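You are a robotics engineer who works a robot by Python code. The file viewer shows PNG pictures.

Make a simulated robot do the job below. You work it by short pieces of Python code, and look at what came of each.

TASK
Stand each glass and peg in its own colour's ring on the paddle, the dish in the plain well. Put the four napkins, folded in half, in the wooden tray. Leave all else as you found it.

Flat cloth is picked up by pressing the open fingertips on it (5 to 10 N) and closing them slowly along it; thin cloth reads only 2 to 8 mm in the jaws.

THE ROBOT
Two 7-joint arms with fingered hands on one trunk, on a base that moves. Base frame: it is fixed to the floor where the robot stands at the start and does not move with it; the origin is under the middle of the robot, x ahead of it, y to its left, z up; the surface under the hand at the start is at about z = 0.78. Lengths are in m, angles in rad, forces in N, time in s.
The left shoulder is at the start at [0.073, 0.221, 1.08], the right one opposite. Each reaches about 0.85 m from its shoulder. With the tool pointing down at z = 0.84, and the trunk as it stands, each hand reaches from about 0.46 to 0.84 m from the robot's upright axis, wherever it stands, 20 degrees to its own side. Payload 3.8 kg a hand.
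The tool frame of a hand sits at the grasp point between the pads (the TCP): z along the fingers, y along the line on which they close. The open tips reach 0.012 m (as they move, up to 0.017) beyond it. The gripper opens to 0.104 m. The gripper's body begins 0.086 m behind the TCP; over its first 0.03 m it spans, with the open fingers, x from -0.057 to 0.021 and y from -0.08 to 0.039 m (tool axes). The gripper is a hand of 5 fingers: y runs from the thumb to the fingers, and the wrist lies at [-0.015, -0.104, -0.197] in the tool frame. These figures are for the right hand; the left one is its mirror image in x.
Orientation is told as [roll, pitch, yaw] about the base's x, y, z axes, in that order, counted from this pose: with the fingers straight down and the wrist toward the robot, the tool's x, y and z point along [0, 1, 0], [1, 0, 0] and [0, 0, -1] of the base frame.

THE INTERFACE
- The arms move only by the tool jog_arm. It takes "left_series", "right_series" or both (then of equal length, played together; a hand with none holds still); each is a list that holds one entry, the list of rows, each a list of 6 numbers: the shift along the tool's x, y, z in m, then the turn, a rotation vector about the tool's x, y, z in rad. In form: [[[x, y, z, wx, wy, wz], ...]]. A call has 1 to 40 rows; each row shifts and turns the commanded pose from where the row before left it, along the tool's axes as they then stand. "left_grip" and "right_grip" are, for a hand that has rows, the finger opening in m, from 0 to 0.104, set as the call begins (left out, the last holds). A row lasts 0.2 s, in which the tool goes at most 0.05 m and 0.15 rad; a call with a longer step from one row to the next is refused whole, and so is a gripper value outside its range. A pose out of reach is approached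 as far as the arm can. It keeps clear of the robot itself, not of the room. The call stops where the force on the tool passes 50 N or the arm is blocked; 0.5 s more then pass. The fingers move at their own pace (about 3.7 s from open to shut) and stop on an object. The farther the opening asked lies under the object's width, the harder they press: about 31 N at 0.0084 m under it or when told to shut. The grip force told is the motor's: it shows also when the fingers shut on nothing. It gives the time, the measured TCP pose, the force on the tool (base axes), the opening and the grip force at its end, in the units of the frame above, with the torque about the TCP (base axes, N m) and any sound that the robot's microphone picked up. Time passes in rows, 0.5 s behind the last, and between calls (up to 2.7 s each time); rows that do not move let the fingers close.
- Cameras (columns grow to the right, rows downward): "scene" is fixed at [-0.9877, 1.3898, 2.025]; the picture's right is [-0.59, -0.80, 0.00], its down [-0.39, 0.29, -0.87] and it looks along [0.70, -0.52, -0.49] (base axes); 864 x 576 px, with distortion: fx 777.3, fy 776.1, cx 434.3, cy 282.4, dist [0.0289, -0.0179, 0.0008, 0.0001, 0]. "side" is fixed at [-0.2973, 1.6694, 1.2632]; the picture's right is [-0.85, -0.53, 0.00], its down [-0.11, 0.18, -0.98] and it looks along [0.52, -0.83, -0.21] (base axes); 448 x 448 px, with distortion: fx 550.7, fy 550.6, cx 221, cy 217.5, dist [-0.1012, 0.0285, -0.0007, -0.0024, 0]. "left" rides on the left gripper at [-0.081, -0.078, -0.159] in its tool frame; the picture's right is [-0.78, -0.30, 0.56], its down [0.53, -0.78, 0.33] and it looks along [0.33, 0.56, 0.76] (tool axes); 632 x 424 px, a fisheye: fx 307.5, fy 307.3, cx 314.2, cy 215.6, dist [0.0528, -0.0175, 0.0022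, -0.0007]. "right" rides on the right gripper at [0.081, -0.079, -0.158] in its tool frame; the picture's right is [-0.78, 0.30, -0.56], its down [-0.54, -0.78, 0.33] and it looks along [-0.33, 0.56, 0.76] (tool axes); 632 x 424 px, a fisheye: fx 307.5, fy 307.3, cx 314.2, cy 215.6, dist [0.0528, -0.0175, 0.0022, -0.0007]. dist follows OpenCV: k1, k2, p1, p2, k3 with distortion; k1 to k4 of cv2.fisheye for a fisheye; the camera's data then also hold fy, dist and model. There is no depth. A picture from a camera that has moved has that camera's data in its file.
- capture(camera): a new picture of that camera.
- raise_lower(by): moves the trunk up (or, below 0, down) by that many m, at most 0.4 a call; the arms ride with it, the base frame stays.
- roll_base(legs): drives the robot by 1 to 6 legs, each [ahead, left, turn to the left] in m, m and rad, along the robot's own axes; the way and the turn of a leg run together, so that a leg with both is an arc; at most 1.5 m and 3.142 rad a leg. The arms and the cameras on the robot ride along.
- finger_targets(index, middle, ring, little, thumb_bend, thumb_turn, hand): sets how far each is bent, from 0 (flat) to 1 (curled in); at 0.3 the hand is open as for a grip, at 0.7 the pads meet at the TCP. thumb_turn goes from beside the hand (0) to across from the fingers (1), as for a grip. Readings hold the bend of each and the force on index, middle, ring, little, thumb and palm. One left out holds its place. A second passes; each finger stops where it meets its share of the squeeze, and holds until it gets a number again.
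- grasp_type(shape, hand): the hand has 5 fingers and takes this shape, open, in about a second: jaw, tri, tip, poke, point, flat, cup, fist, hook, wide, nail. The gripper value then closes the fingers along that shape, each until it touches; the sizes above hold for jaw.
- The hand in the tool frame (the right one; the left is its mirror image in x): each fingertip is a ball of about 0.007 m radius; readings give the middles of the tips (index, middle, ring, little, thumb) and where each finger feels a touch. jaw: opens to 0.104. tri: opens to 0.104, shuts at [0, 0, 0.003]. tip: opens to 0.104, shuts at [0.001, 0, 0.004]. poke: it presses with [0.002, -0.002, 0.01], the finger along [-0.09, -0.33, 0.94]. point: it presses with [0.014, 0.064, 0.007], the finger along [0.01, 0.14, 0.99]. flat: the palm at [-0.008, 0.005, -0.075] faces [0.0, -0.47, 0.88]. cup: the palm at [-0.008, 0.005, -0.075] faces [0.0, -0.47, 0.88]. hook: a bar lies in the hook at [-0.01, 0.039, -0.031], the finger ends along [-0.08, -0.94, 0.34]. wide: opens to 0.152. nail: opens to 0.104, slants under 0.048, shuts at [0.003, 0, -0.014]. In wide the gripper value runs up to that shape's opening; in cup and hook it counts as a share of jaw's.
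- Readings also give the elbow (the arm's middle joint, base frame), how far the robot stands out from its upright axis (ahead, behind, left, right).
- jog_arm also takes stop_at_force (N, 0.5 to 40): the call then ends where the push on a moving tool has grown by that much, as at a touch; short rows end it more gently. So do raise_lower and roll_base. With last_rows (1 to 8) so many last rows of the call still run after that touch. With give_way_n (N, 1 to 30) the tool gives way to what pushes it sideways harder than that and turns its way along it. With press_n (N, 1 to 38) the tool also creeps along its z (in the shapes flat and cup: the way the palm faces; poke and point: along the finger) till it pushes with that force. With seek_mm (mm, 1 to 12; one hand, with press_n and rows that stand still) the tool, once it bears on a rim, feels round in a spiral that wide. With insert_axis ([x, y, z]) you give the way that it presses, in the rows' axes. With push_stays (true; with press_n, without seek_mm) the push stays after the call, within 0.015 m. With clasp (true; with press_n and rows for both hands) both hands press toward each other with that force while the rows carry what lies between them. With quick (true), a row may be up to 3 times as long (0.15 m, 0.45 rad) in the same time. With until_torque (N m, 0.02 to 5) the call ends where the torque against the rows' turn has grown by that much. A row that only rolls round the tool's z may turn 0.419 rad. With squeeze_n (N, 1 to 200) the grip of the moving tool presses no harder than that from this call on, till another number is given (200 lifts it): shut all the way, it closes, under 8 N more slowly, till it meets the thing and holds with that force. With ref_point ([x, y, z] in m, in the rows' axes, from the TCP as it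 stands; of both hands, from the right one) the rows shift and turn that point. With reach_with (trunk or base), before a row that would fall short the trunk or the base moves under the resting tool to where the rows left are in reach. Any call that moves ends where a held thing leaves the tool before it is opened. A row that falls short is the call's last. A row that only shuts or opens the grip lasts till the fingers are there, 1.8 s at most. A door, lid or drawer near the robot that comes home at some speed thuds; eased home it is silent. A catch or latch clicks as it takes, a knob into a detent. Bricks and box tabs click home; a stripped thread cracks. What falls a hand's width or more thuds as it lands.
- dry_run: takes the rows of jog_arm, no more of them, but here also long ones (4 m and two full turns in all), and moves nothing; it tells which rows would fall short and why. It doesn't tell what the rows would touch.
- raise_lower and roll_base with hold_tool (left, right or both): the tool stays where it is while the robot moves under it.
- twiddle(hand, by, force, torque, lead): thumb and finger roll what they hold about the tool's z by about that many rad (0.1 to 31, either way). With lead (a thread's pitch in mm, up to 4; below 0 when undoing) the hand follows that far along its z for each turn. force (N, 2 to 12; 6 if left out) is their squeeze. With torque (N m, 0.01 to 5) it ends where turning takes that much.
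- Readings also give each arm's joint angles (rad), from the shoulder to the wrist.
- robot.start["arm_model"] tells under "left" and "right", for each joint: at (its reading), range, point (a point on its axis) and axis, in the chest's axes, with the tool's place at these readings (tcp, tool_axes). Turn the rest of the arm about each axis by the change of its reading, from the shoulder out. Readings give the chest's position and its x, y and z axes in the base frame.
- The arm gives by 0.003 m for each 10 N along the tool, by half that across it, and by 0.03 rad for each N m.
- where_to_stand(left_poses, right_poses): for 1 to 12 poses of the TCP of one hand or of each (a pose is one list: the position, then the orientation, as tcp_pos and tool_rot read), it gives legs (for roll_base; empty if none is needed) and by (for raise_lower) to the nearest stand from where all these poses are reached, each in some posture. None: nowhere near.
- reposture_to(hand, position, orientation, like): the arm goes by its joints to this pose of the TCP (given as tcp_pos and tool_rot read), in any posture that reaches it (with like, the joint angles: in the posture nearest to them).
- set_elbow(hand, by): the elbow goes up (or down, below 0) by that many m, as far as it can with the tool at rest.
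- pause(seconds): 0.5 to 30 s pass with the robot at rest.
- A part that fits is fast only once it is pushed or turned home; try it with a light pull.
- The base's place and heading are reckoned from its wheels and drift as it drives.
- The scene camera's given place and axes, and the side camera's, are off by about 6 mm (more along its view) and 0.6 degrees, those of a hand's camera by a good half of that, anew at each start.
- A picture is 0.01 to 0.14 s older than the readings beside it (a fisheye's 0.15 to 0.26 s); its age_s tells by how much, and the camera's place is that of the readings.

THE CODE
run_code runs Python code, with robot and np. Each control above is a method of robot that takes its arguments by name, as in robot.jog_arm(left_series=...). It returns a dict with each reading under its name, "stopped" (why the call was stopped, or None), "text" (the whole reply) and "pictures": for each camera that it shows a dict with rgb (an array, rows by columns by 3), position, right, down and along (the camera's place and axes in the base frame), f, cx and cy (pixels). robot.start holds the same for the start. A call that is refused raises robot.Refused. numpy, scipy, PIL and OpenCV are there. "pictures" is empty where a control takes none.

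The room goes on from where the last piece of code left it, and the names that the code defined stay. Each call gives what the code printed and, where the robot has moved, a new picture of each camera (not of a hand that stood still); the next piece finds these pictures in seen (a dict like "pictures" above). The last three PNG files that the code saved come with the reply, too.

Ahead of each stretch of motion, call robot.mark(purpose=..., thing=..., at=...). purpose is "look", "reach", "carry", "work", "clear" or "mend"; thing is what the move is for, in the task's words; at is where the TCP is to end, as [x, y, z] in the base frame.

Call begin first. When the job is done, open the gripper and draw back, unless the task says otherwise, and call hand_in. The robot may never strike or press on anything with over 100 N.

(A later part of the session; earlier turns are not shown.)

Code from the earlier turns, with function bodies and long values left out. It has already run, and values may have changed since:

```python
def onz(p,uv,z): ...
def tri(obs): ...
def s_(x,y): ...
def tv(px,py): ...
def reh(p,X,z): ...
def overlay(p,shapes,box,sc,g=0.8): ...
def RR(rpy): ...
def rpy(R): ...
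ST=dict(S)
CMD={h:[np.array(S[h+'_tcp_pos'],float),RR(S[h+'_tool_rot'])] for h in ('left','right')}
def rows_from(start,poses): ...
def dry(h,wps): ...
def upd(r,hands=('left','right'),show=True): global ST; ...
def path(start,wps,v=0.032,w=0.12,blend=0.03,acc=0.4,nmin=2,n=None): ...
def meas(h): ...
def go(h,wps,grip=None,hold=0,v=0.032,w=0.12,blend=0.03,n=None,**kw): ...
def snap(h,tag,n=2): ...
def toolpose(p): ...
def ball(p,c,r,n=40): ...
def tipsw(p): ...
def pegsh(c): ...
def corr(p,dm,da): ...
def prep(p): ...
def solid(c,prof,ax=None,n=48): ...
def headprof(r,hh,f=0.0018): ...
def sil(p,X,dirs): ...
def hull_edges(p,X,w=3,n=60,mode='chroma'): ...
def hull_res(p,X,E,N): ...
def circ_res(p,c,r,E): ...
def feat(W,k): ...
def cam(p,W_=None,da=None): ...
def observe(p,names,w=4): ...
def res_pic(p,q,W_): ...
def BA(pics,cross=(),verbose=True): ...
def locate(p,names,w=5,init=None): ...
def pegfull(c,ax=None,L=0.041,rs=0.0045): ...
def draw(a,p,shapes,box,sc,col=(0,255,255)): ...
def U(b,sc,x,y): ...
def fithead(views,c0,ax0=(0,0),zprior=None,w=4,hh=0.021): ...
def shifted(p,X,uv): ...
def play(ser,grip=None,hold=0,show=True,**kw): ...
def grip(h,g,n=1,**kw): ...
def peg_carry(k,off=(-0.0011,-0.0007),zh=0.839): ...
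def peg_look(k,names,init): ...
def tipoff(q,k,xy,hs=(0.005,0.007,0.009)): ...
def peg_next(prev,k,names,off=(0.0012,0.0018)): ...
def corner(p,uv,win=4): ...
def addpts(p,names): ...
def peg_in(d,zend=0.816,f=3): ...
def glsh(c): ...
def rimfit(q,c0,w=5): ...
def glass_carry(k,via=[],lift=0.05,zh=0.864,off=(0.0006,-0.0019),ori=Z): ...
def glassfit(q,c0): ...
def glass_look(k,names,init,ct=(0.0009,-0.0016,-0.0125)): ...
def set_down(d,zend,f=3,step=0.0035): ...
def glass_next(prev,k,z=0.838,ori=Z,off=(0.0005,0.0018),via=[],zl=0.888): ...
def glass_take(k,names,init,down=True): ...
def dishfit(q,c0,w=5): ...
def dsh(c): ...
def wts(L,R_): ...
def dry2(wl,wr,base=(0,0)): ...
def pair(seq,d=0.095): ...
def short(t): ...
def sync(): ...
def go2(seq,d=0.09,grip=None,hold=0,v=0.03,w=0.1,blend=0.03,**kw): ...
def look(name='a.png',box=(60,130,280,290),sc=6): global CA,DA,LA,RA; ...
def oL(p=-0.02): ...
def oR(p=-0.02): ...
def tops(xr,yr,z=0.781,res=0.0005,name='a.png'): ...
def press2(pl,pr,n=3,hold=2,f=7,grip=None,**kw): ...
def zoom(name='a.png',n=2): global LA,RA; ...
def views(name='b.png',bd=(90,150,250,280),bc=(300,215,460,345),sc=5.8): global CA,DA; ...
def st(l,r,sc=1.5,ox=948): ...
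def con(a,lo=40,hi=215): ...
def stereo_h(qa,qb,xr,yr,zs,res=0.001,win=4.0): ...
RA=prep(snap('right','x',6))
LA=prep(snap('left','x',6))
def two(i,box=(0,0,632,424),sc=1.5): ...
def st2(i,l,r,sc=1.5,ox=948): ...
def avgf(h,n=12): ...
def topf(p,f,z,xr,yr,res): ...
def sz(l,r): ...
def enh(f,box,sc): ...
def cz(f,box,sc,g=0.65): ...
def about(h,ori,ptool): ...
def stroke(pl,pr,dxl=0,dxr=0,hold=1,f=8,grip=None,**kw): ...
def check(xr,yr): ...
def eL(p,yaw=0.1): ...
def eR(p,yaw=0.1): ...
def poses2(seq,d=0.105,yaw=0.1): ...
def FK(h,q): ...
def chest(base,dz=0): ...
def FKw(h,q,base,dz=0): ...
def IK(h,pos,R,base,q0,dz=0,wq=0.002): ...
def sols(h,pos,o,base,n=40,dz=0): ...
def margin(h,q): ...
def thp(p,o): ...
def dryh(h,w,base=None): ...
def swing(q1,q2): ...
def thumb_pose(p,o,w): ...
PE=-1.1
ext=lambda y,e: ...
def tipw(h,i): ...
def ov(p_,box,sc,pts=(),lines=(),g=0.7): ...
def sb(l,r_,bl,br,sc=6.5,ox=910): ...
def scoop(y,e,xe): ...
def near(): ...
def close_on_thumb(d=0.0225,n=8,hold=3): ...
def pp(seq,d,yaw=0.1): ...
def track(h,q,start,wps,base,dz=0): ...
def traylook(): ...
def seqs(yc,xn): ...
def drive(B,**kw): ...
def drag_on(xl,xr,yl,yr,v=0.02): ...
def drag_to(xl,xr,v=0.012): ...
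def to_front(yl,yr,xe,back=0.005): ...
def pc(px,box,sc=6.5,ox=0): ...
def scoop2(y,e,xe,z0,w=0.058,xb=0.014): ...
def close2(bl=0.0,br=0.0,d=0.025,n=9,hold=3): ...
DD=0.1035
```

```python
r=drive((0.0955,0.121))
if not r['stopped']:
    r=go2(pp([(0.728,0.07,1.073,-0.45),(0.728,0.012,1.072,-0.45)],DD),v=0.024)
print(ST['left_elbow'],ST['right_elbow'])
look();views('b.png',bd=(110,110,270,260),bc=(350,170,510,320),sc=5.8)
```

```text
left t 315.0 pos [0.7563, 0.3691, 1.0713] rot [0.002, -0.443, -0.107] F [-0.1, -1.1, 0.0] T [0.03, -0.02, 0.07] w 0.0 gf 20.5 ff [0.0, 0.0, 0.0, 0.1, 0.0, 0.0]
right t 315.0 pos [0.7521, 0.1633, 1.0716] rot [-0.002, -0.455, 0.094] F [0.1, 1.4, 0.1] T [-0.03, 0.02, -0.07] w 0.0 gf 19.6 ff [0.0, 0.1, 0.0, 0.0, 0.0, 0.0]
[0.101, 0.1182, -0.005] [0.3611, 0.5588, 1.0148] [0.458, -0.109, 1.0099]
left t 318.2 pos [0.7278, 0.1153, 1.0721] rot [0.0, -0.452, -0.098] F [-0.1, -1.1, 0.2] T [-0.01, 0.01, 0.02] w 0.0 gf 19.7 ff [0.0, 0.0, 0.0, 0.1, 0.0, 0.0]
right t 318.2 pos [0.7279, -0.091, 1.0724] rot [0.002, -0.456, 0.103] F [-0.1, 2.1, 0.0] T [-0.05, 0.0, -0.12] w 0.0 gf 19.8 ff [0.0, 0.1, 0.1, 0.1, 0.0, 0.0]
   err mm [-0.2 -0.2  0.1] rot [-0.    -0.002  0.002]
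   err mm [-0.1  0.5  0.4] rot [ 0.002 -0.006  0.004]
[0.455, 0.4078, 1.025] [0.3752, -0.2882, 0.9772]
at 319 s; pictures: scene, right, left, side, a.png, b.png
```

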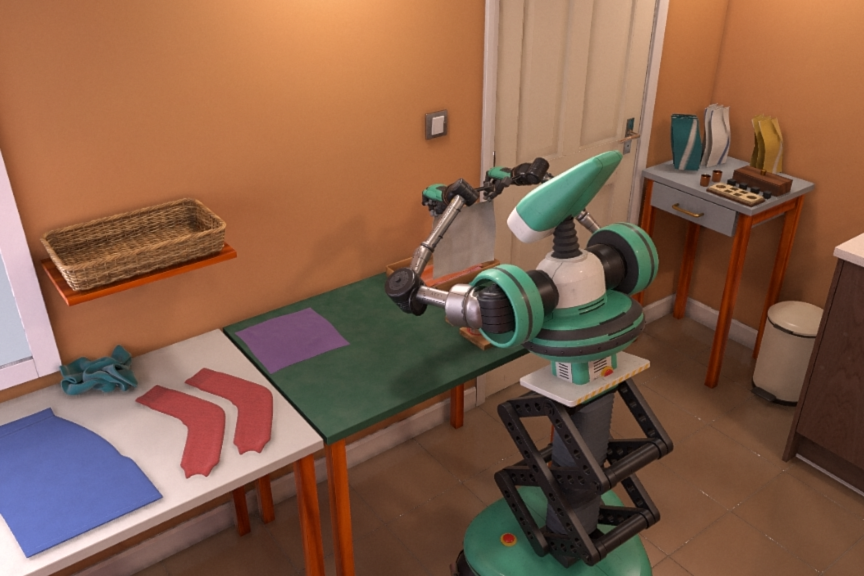

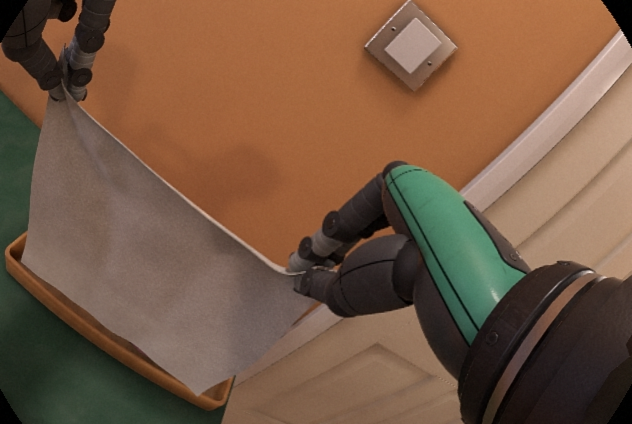

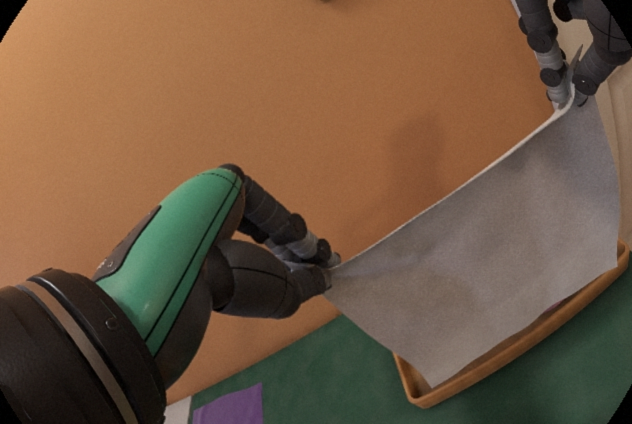

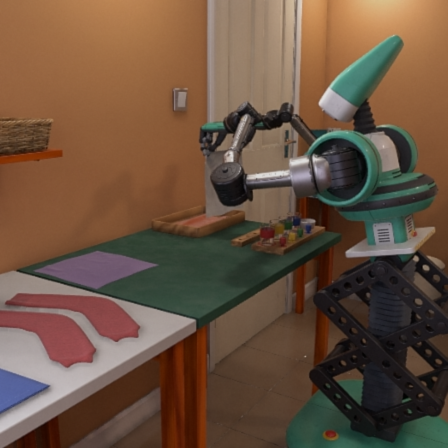

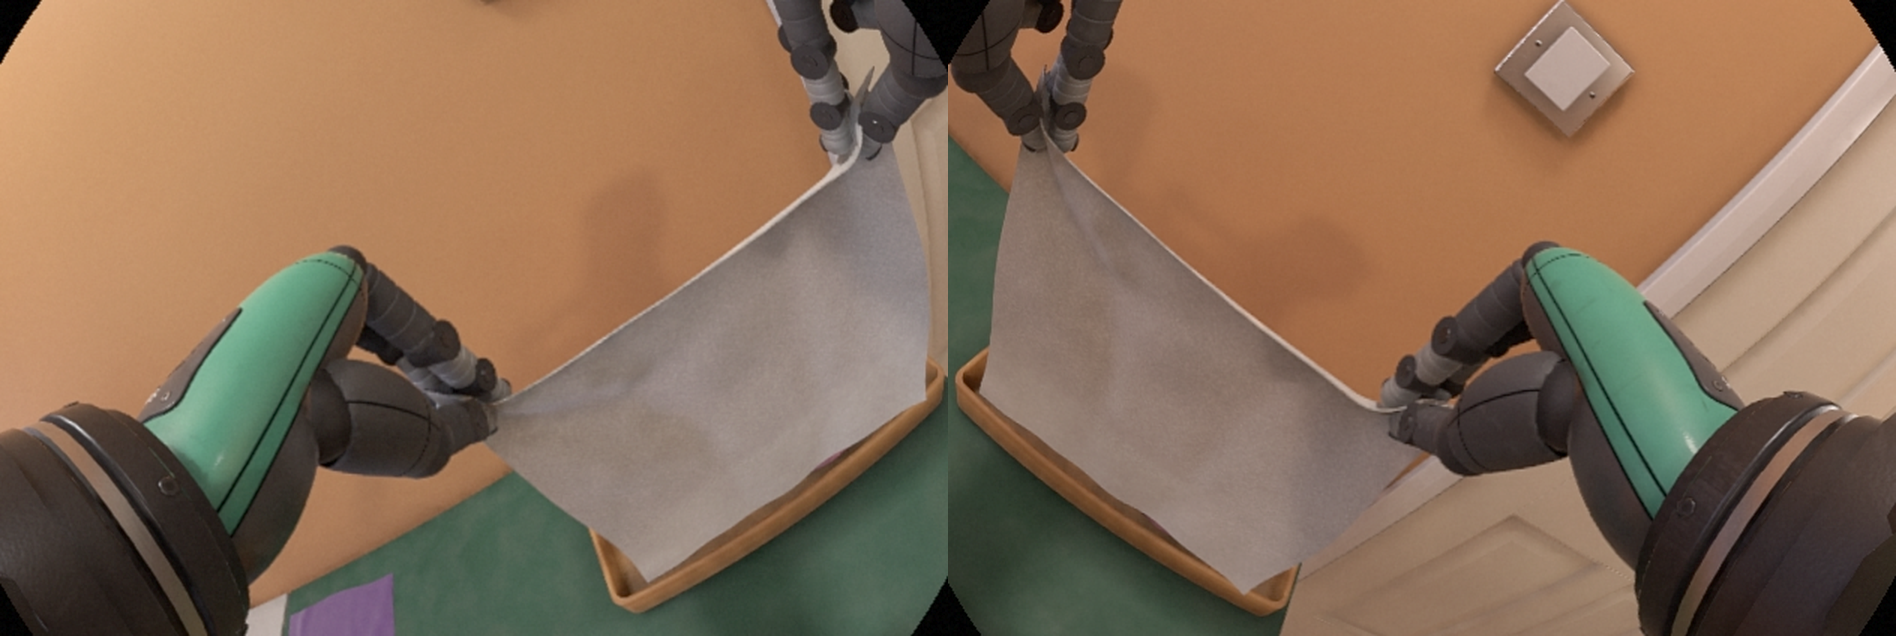

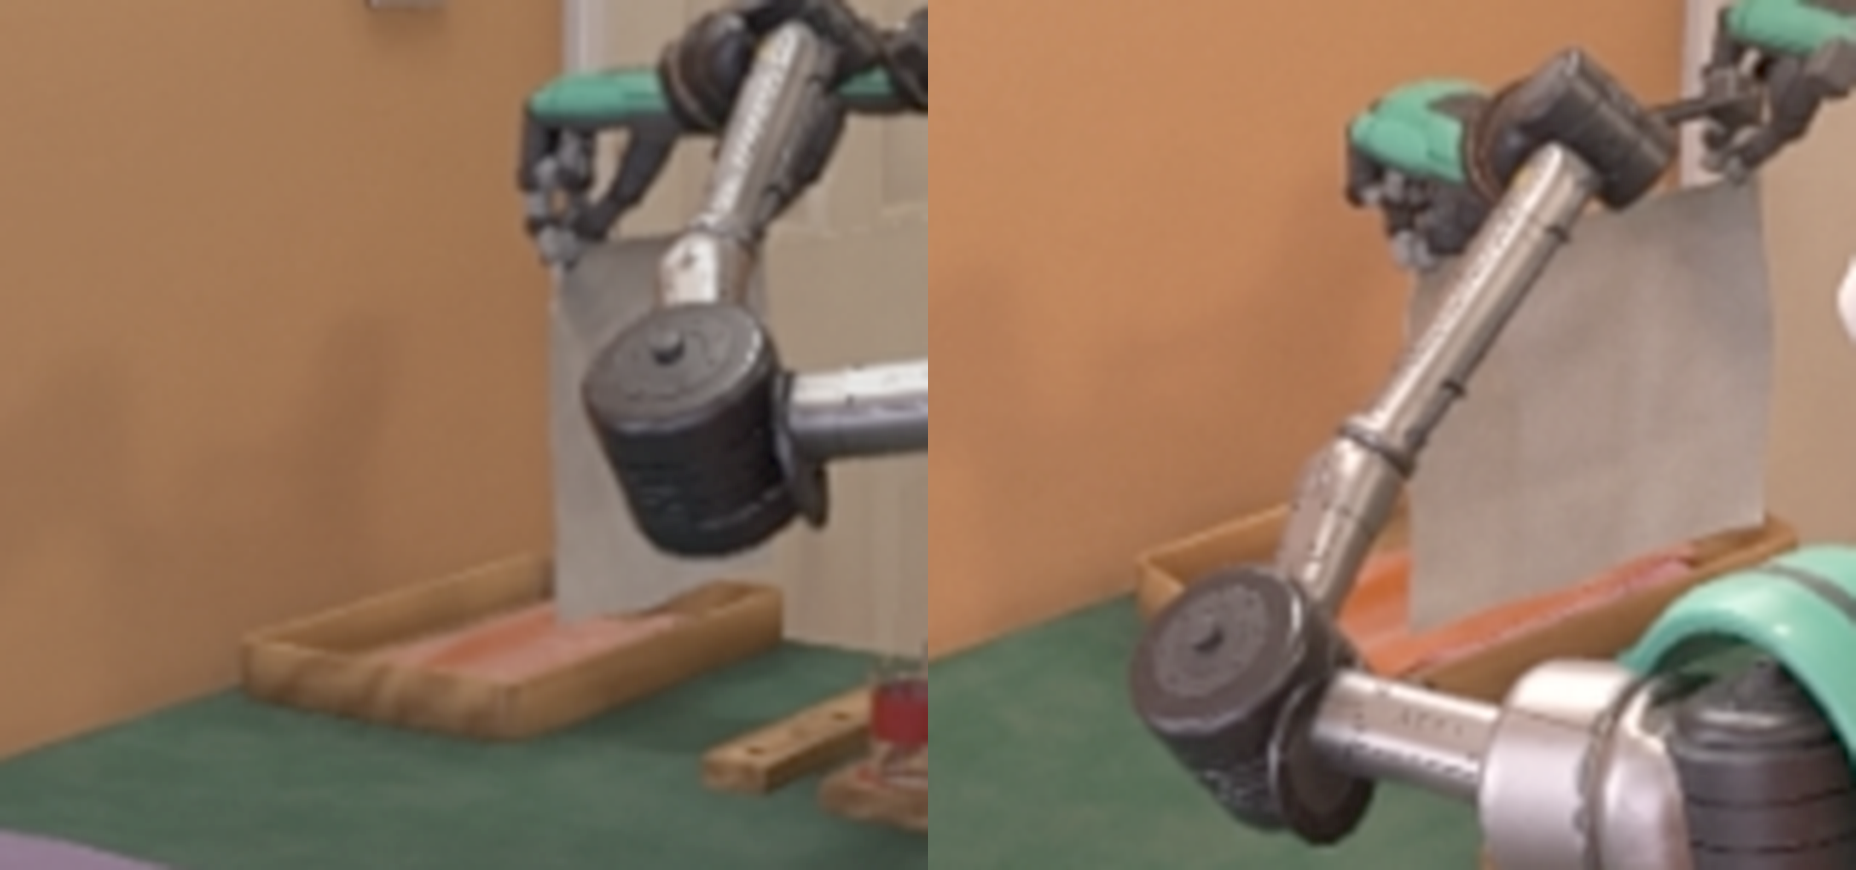

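```python
print('hem L',st((648,583),(981,392)))
print('hem R',st((927,400),(1245,594)))
# tray rim corners through each camera at rim height
for nm,c,p in (('tray near-left outer (L cam)',LA,(636,613)),('tray near-right outer (R cam)',RA,(1272-948,616))):
    print(nm,onz(cam(c),(np.array(p)+.5)/1.5-.5,0.815))
tops((0.68,0.92),(-0.19,0.21),0.815,0.0004,'c.png')
```

```text
hem L (array([0.7284, 0.1332, 0.8367]), [array([-0.6, -1.4]), array([-1. ,  1.2])])
hem R (array([ 0.7181, -0.1179,  0.8366]), [array([-0.6, -0.9]), array([-0.5,  0.9])])
tray near-left outer (L cam) [0.7164 0.1566 0.815 ]
tray near-right outer (R cam) [ 0.7212 -0.1517  0.815 ]
at 319 s; pictures: c.png
```

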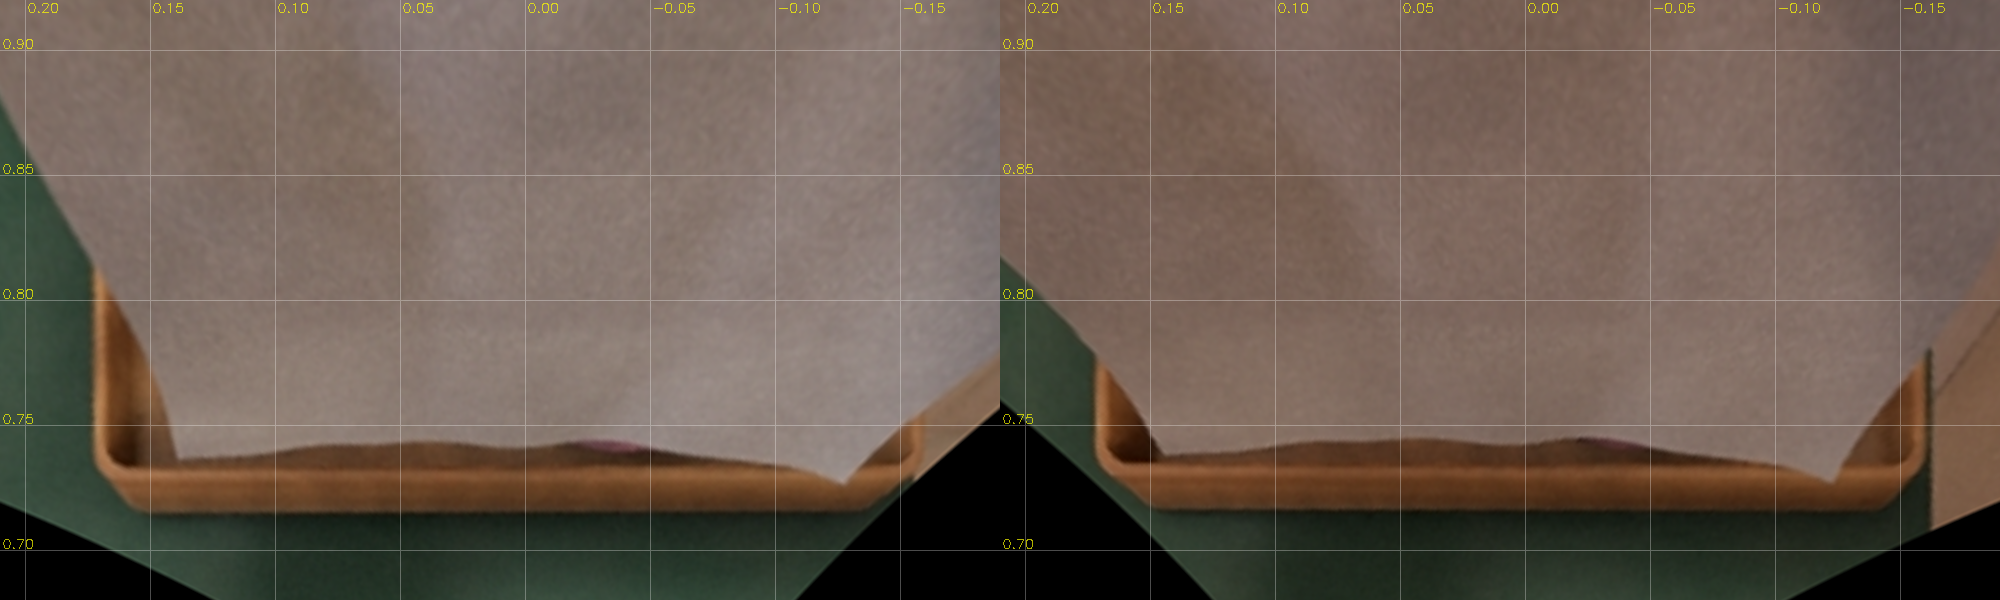

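```python
r=go2(pp([(0.754,.012,1.060,-.45),(0.769,.012,1.036,-.44),(0.802,.012,1.018,-.43),(0.842,.012,.985,-.42),(0.877,.011,.949,-.41),(0.903,.010,.905,-.4)],DD),v=0.014,blend=0.012)
print(ST['left_elbow'],ST['right_elbow'])
traylook()
```

```text
left t 323.0 pos [0.9035, 0.1132, 0.9055] rot [0.003, -0.4, -0.099] F [-0.1, -1.8, 0.5] T [0.01, 0.05, 0.04] w 0.0 gf 20.1 ff [0.0, 0.0, 0.0, 0.0, 0.0, 0.1]
right t 323.0 pos [0.9035, -0.093, 0.9054] rot [0.004, -0.401, 0.103] F [0.5, 2.2, -0.1] T [-0.01, 0.04, -0.05] w 0.0 gf 20.0 ff [0.0, 0.0, 0.0, 0.1, 0.1, 0.0]
   err mm [ 0.5 -0.3  0.5] rot [ 0.003 -0.     0.002]
   err mm [0.5 0.5 0.4] rot [ 0.004 -0.001  0.005]
[0.459, 0.325, 1.0089] [0.4231, -0.2041, 0.966]
at 323 s; pictures: scene, right, left, side, a.png, b.png, c.png
```

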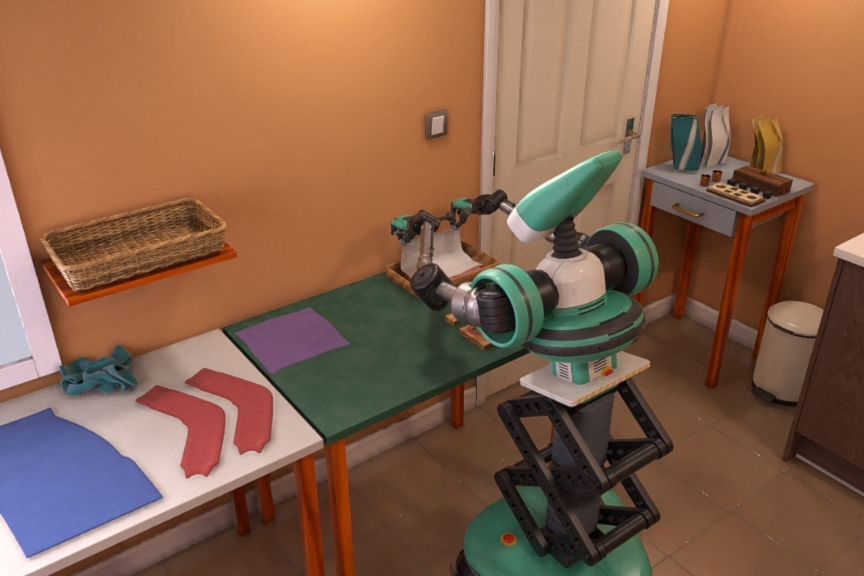

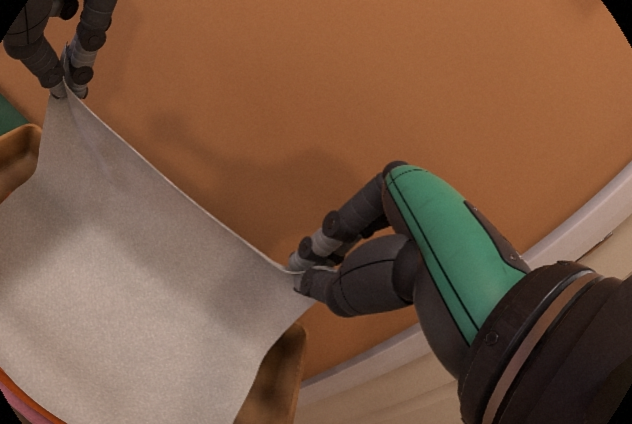

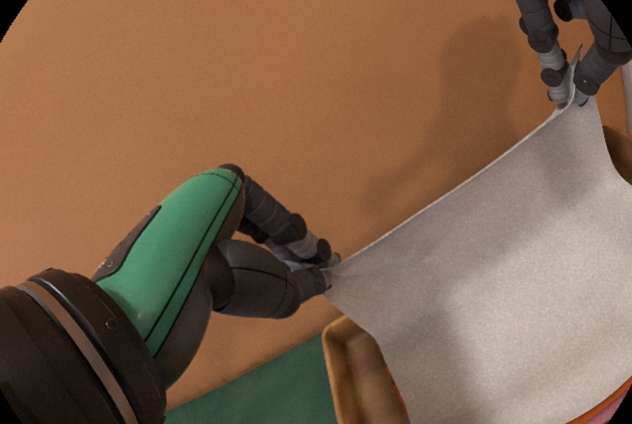

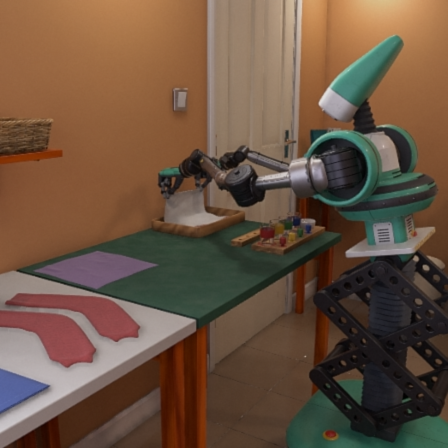

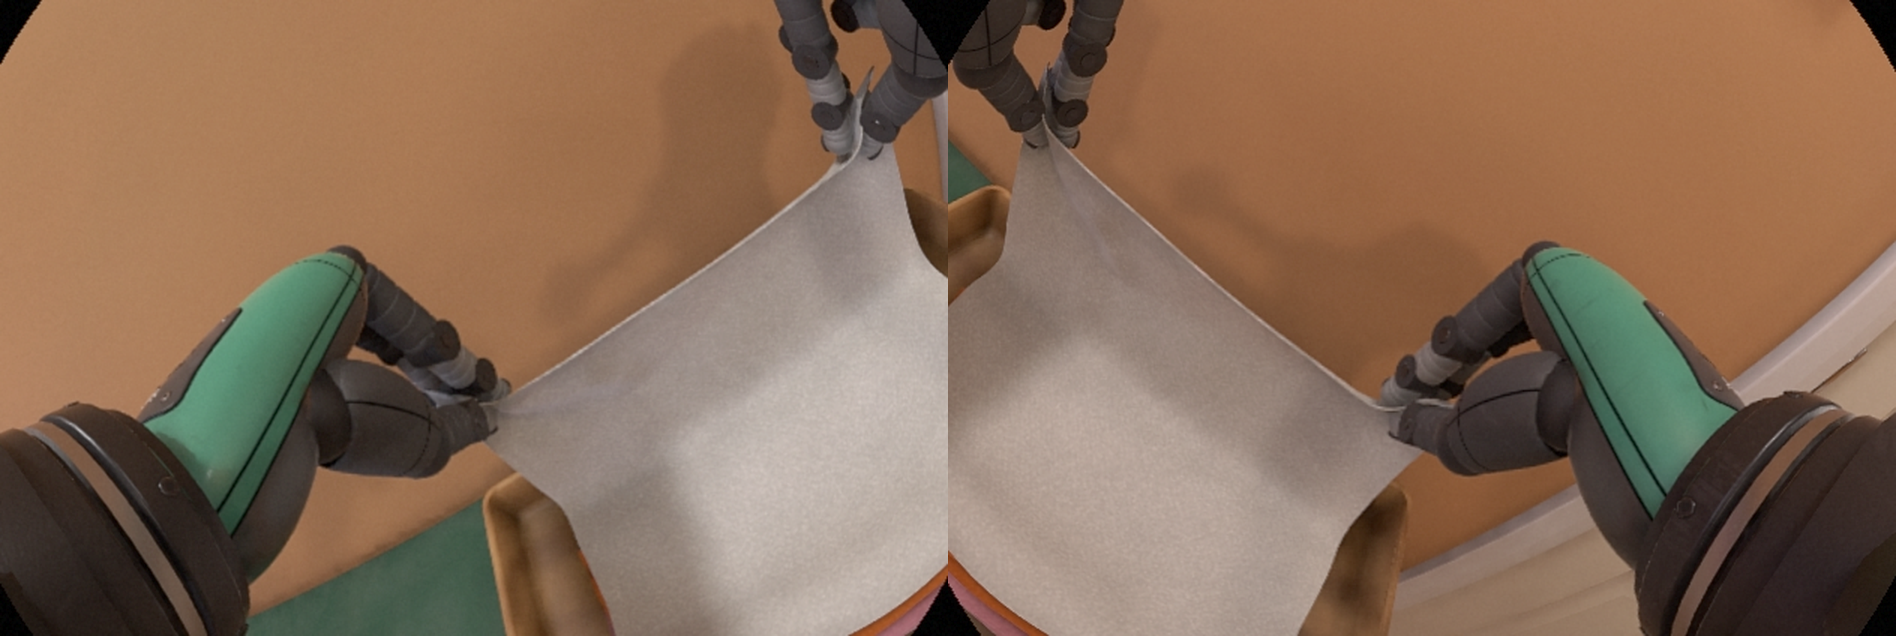

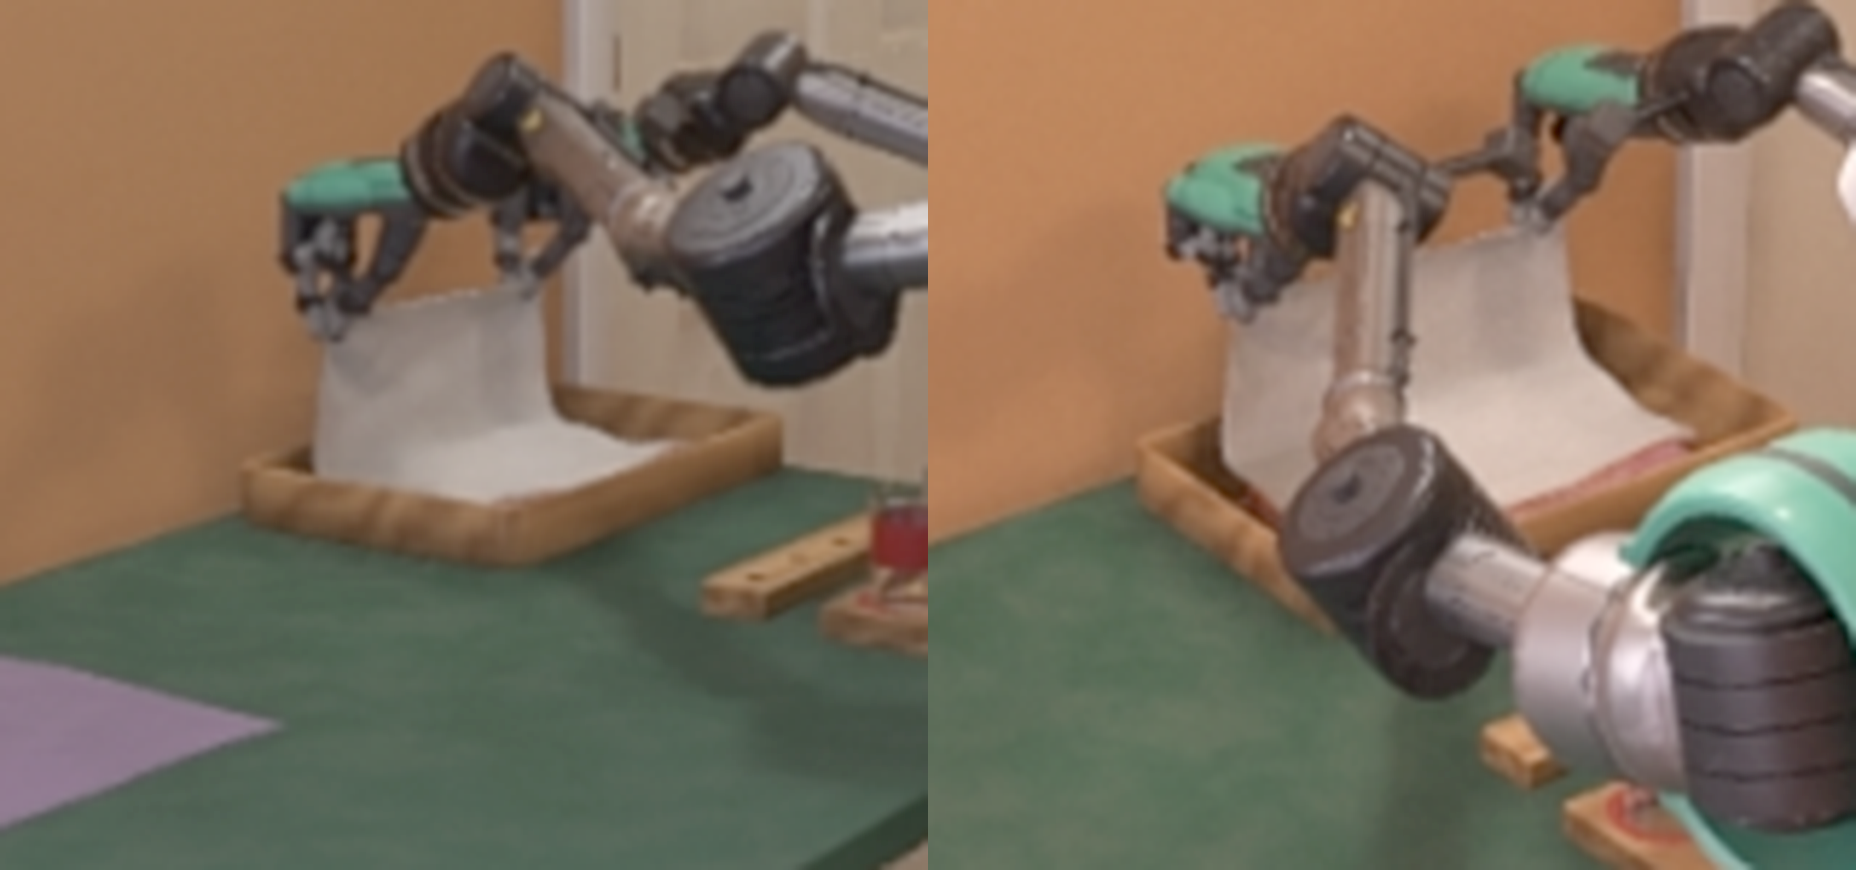

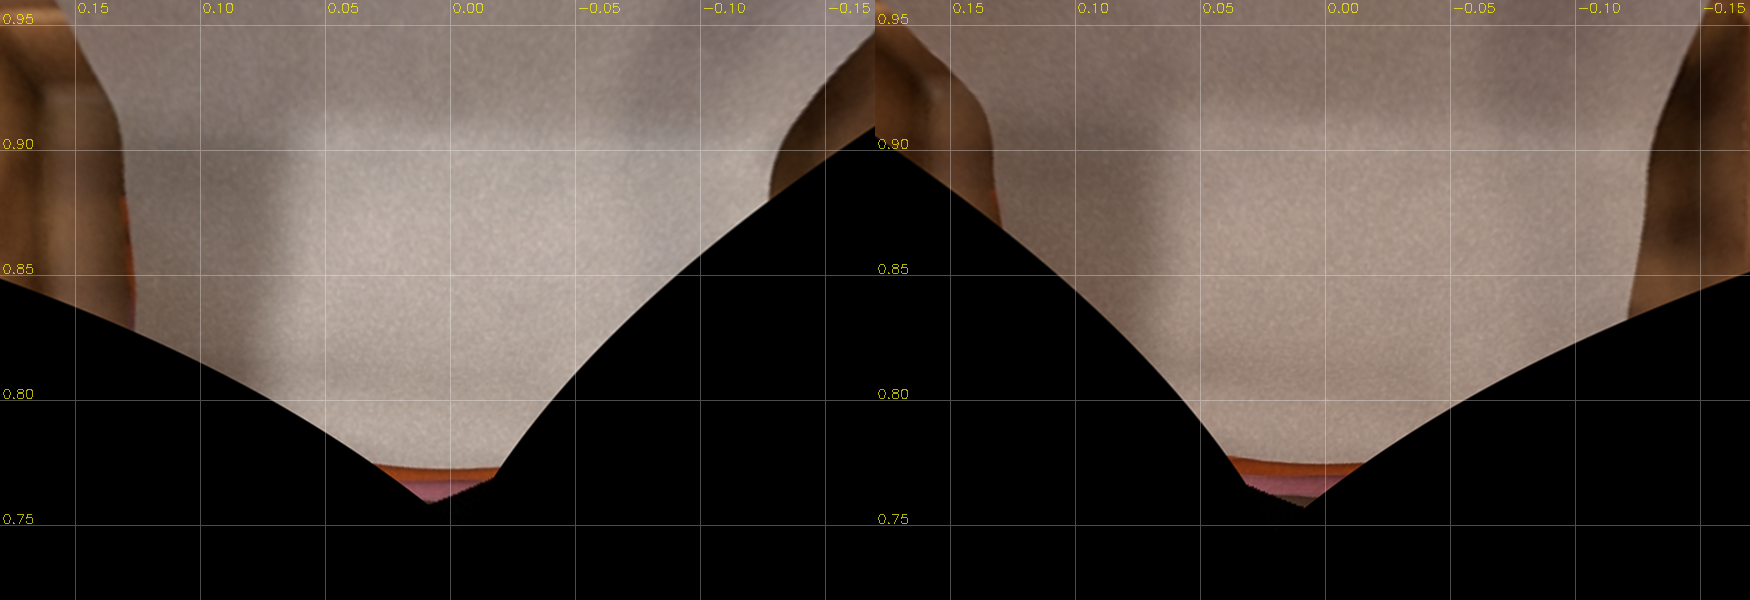

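```python
robot.mark(purpose='work',thing='white napkin',at=[0.805,0.107,0.83])
r=go2(pp([(0.872,.008,.889,-.4),(0.836,.006,.866,-.42),(0.808,.004,.838,-.45)],DD),v=0.014,blend=0.012)
print(ST['left_elbow'],ST['right_elbow'])
traylook()
```

```text
left t 326.1 pos [0.8089, 0.1067, 0.8392] rot [0.002, -0.447, -0.098] F [0.0, -1.3, 0.0] T [0.02, 0.0, 0.05] w 0.0 gf 19.9 ff [0.1, 0.0, 0.0, 0.0, 0.0, 0.1]
right t 326.1 pos [0.8086, -0.099, 0.8388] rot [-0.004, -0.448, 0.098] F [0.0, 1.4, 0.3] T [0.02, 0.04, -0.03] w 0.0 gf 19.8 ff [0.1, 0.1, 0.1, 0.0, 0.0, 0.0]
   err mm [ 0.9 -0.8  1.2] rot [0.002 0.003 0.003]
   err mm [0.6 0.5 0.8] rot [-0.004  0.002 -0.004]
[0.4252, 0.394, 0.936] [0.338, -0.263, 0.898]
at 326 s; pictures: scene, right, left, side, a.png, b.png, c.png
```

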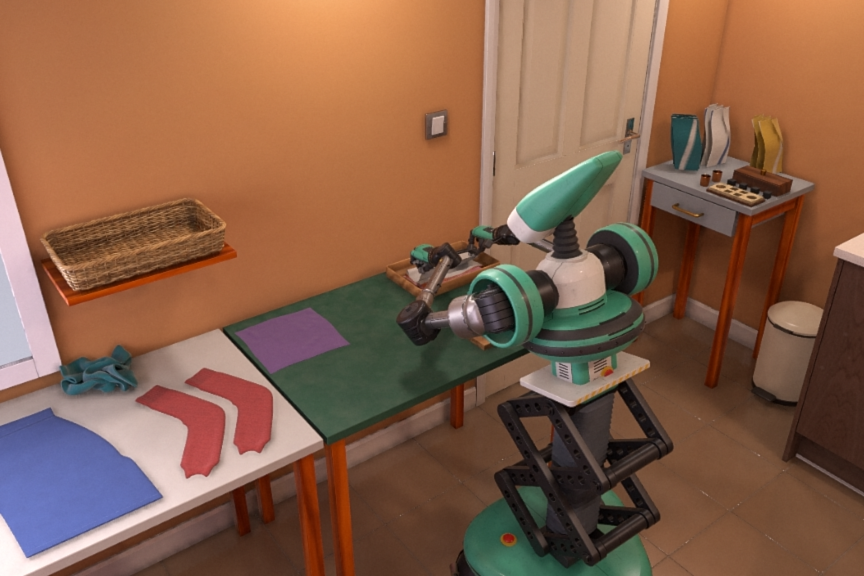

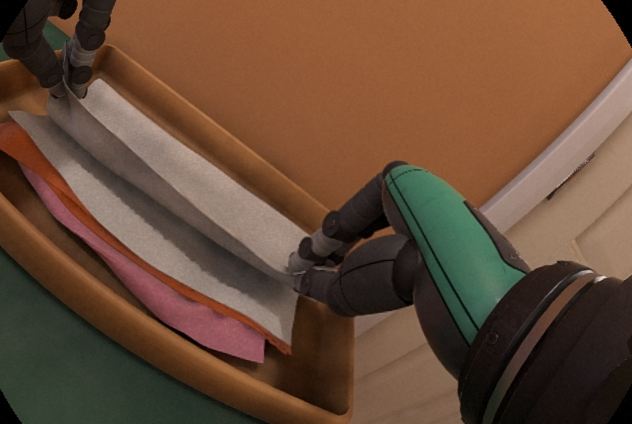

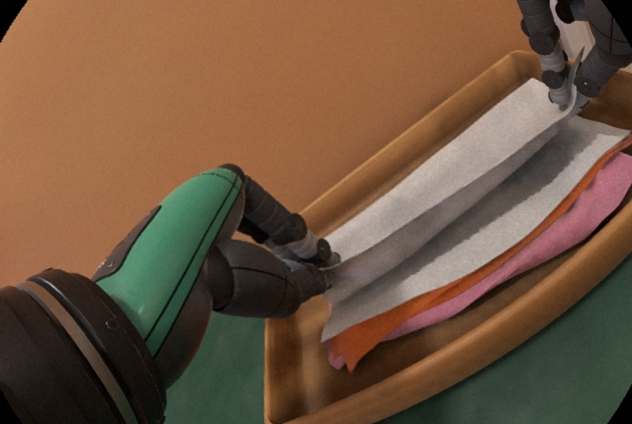

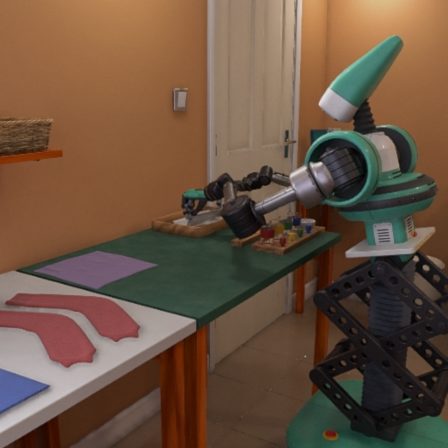

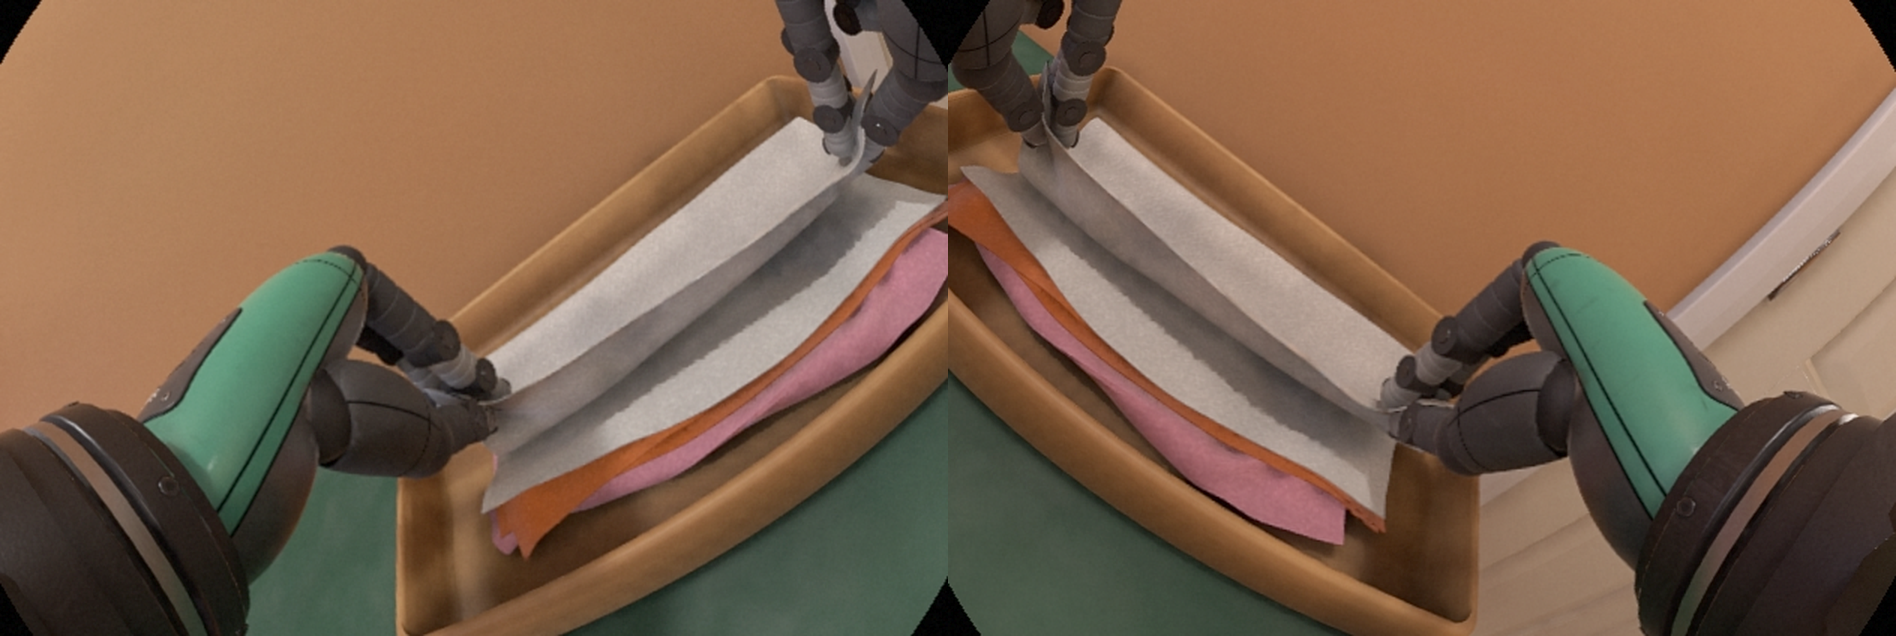

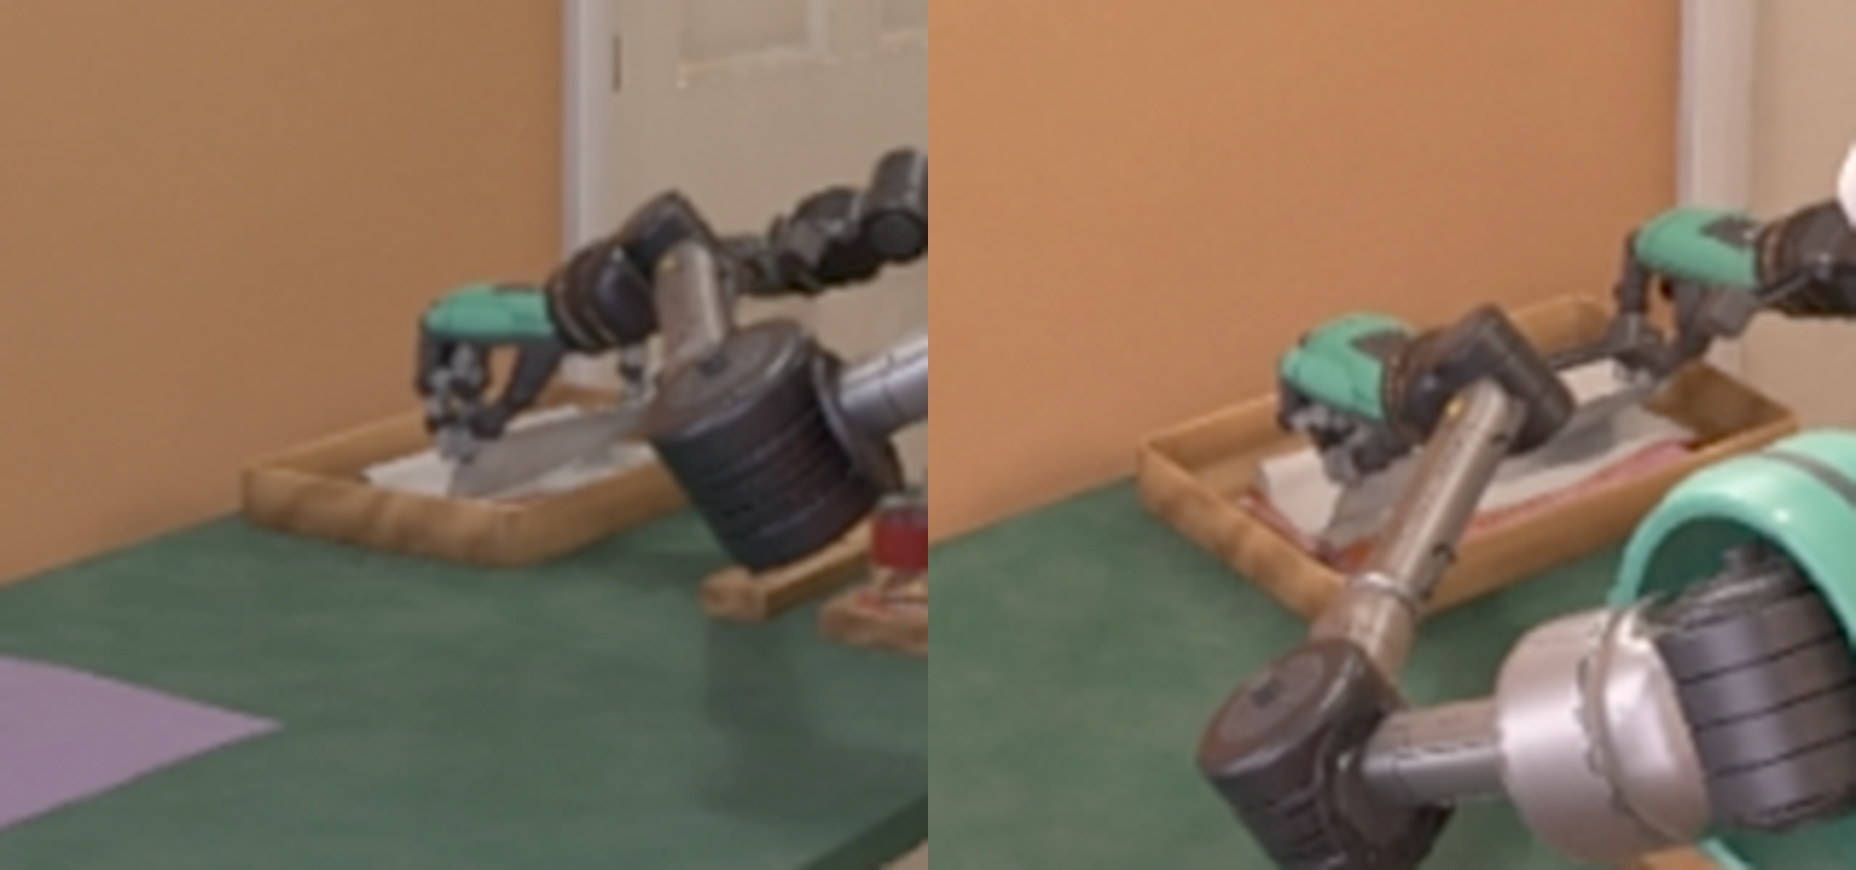

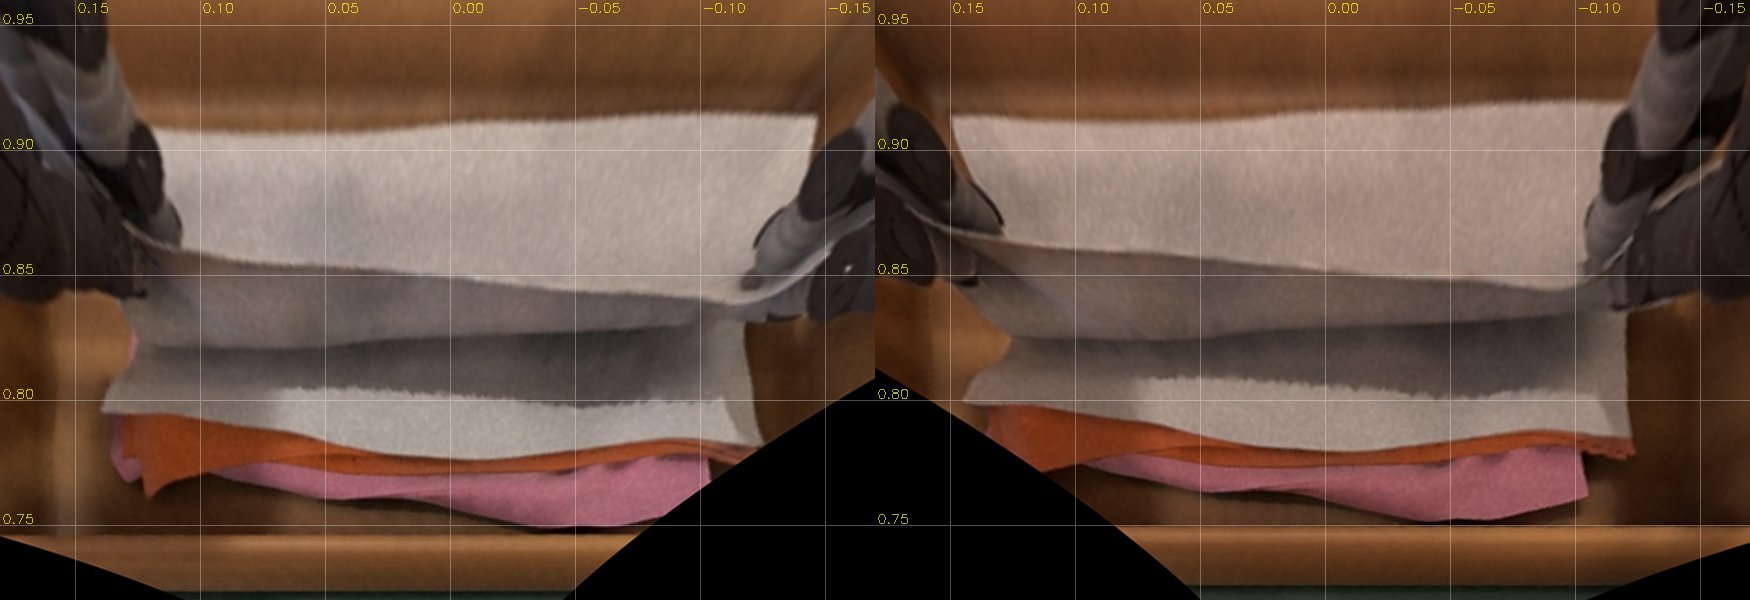

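```python
print('lower L corner',st((482,514),(961,167)))
print('lower R corner',st((947,205),(1383,519)), onz(cam(RA),(np.array((1383-948,519))+.5)/1.5-.5,0.795))
print('fold R top',st((799,117),(1415,350)))
print('fold L top',st((490,362),(1098,118)))
print('held R corner',tri([(cam(LA),(np.array((876,71))+.5)/1.5-.5),(cam(RA),(np.array((1462-948,405))+.5)/1.5-.5)]))
print('held L corner',tri([(cam(LA),(np.array((432,403))+.5)/1.5-.5),(cam(RA),(np.array((1048-948,62))+.5)/1.5-.5)]))
for h in ('left','right'): print(h,[np.round(tipw(h,i),4) for i in (0,1,4)])
near()
```

```text
lower L corner (array([0.7911, 0.1352, 0.7992]), [array([-1.1, -2.4]), array([-1.8,  1.9])])
lower R corner (array([ 0.7798, -0.1196,  0.794 ]), [array([-2.1, -3.1]), array([-2.1,  3. ])]) [ 0.7822 -0.1202  0.795 ]
fold R top (array([ 0.8377, -0.0915,  0.8408]), [array([-1.9, -2.9]), array([-2.2,  2.5])])
fold L top (array([0.8339, 0.0937, 0.8383]), [array([-1.9, -3.1]), array([-2.5,  2.8])])
held R corner (array([ 0.7922, -0.1043,  0.8624]), [array([-1.1, -1.5]), array([-1.1,  1.5])])
held L corner (array([0.8079, 0.1138, 0.8579]), [array([-3.4, -6.8]), array([-5.5,  5.2])])
left [array([0.8119, 0.0962, 0.8369]), array([0.8131, 0.1154, 0.835 ]), array([0.8067, 0.1068, 0.8348])]
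right [array([ 0.8085, -0.0902,  0.8358]), array([ 0.8135, -0.1063,  0.8353]), array([ 0.8019, -0.1004,  0.8311])]
at 326 s; pictures: a.png, b.png, c.png
```

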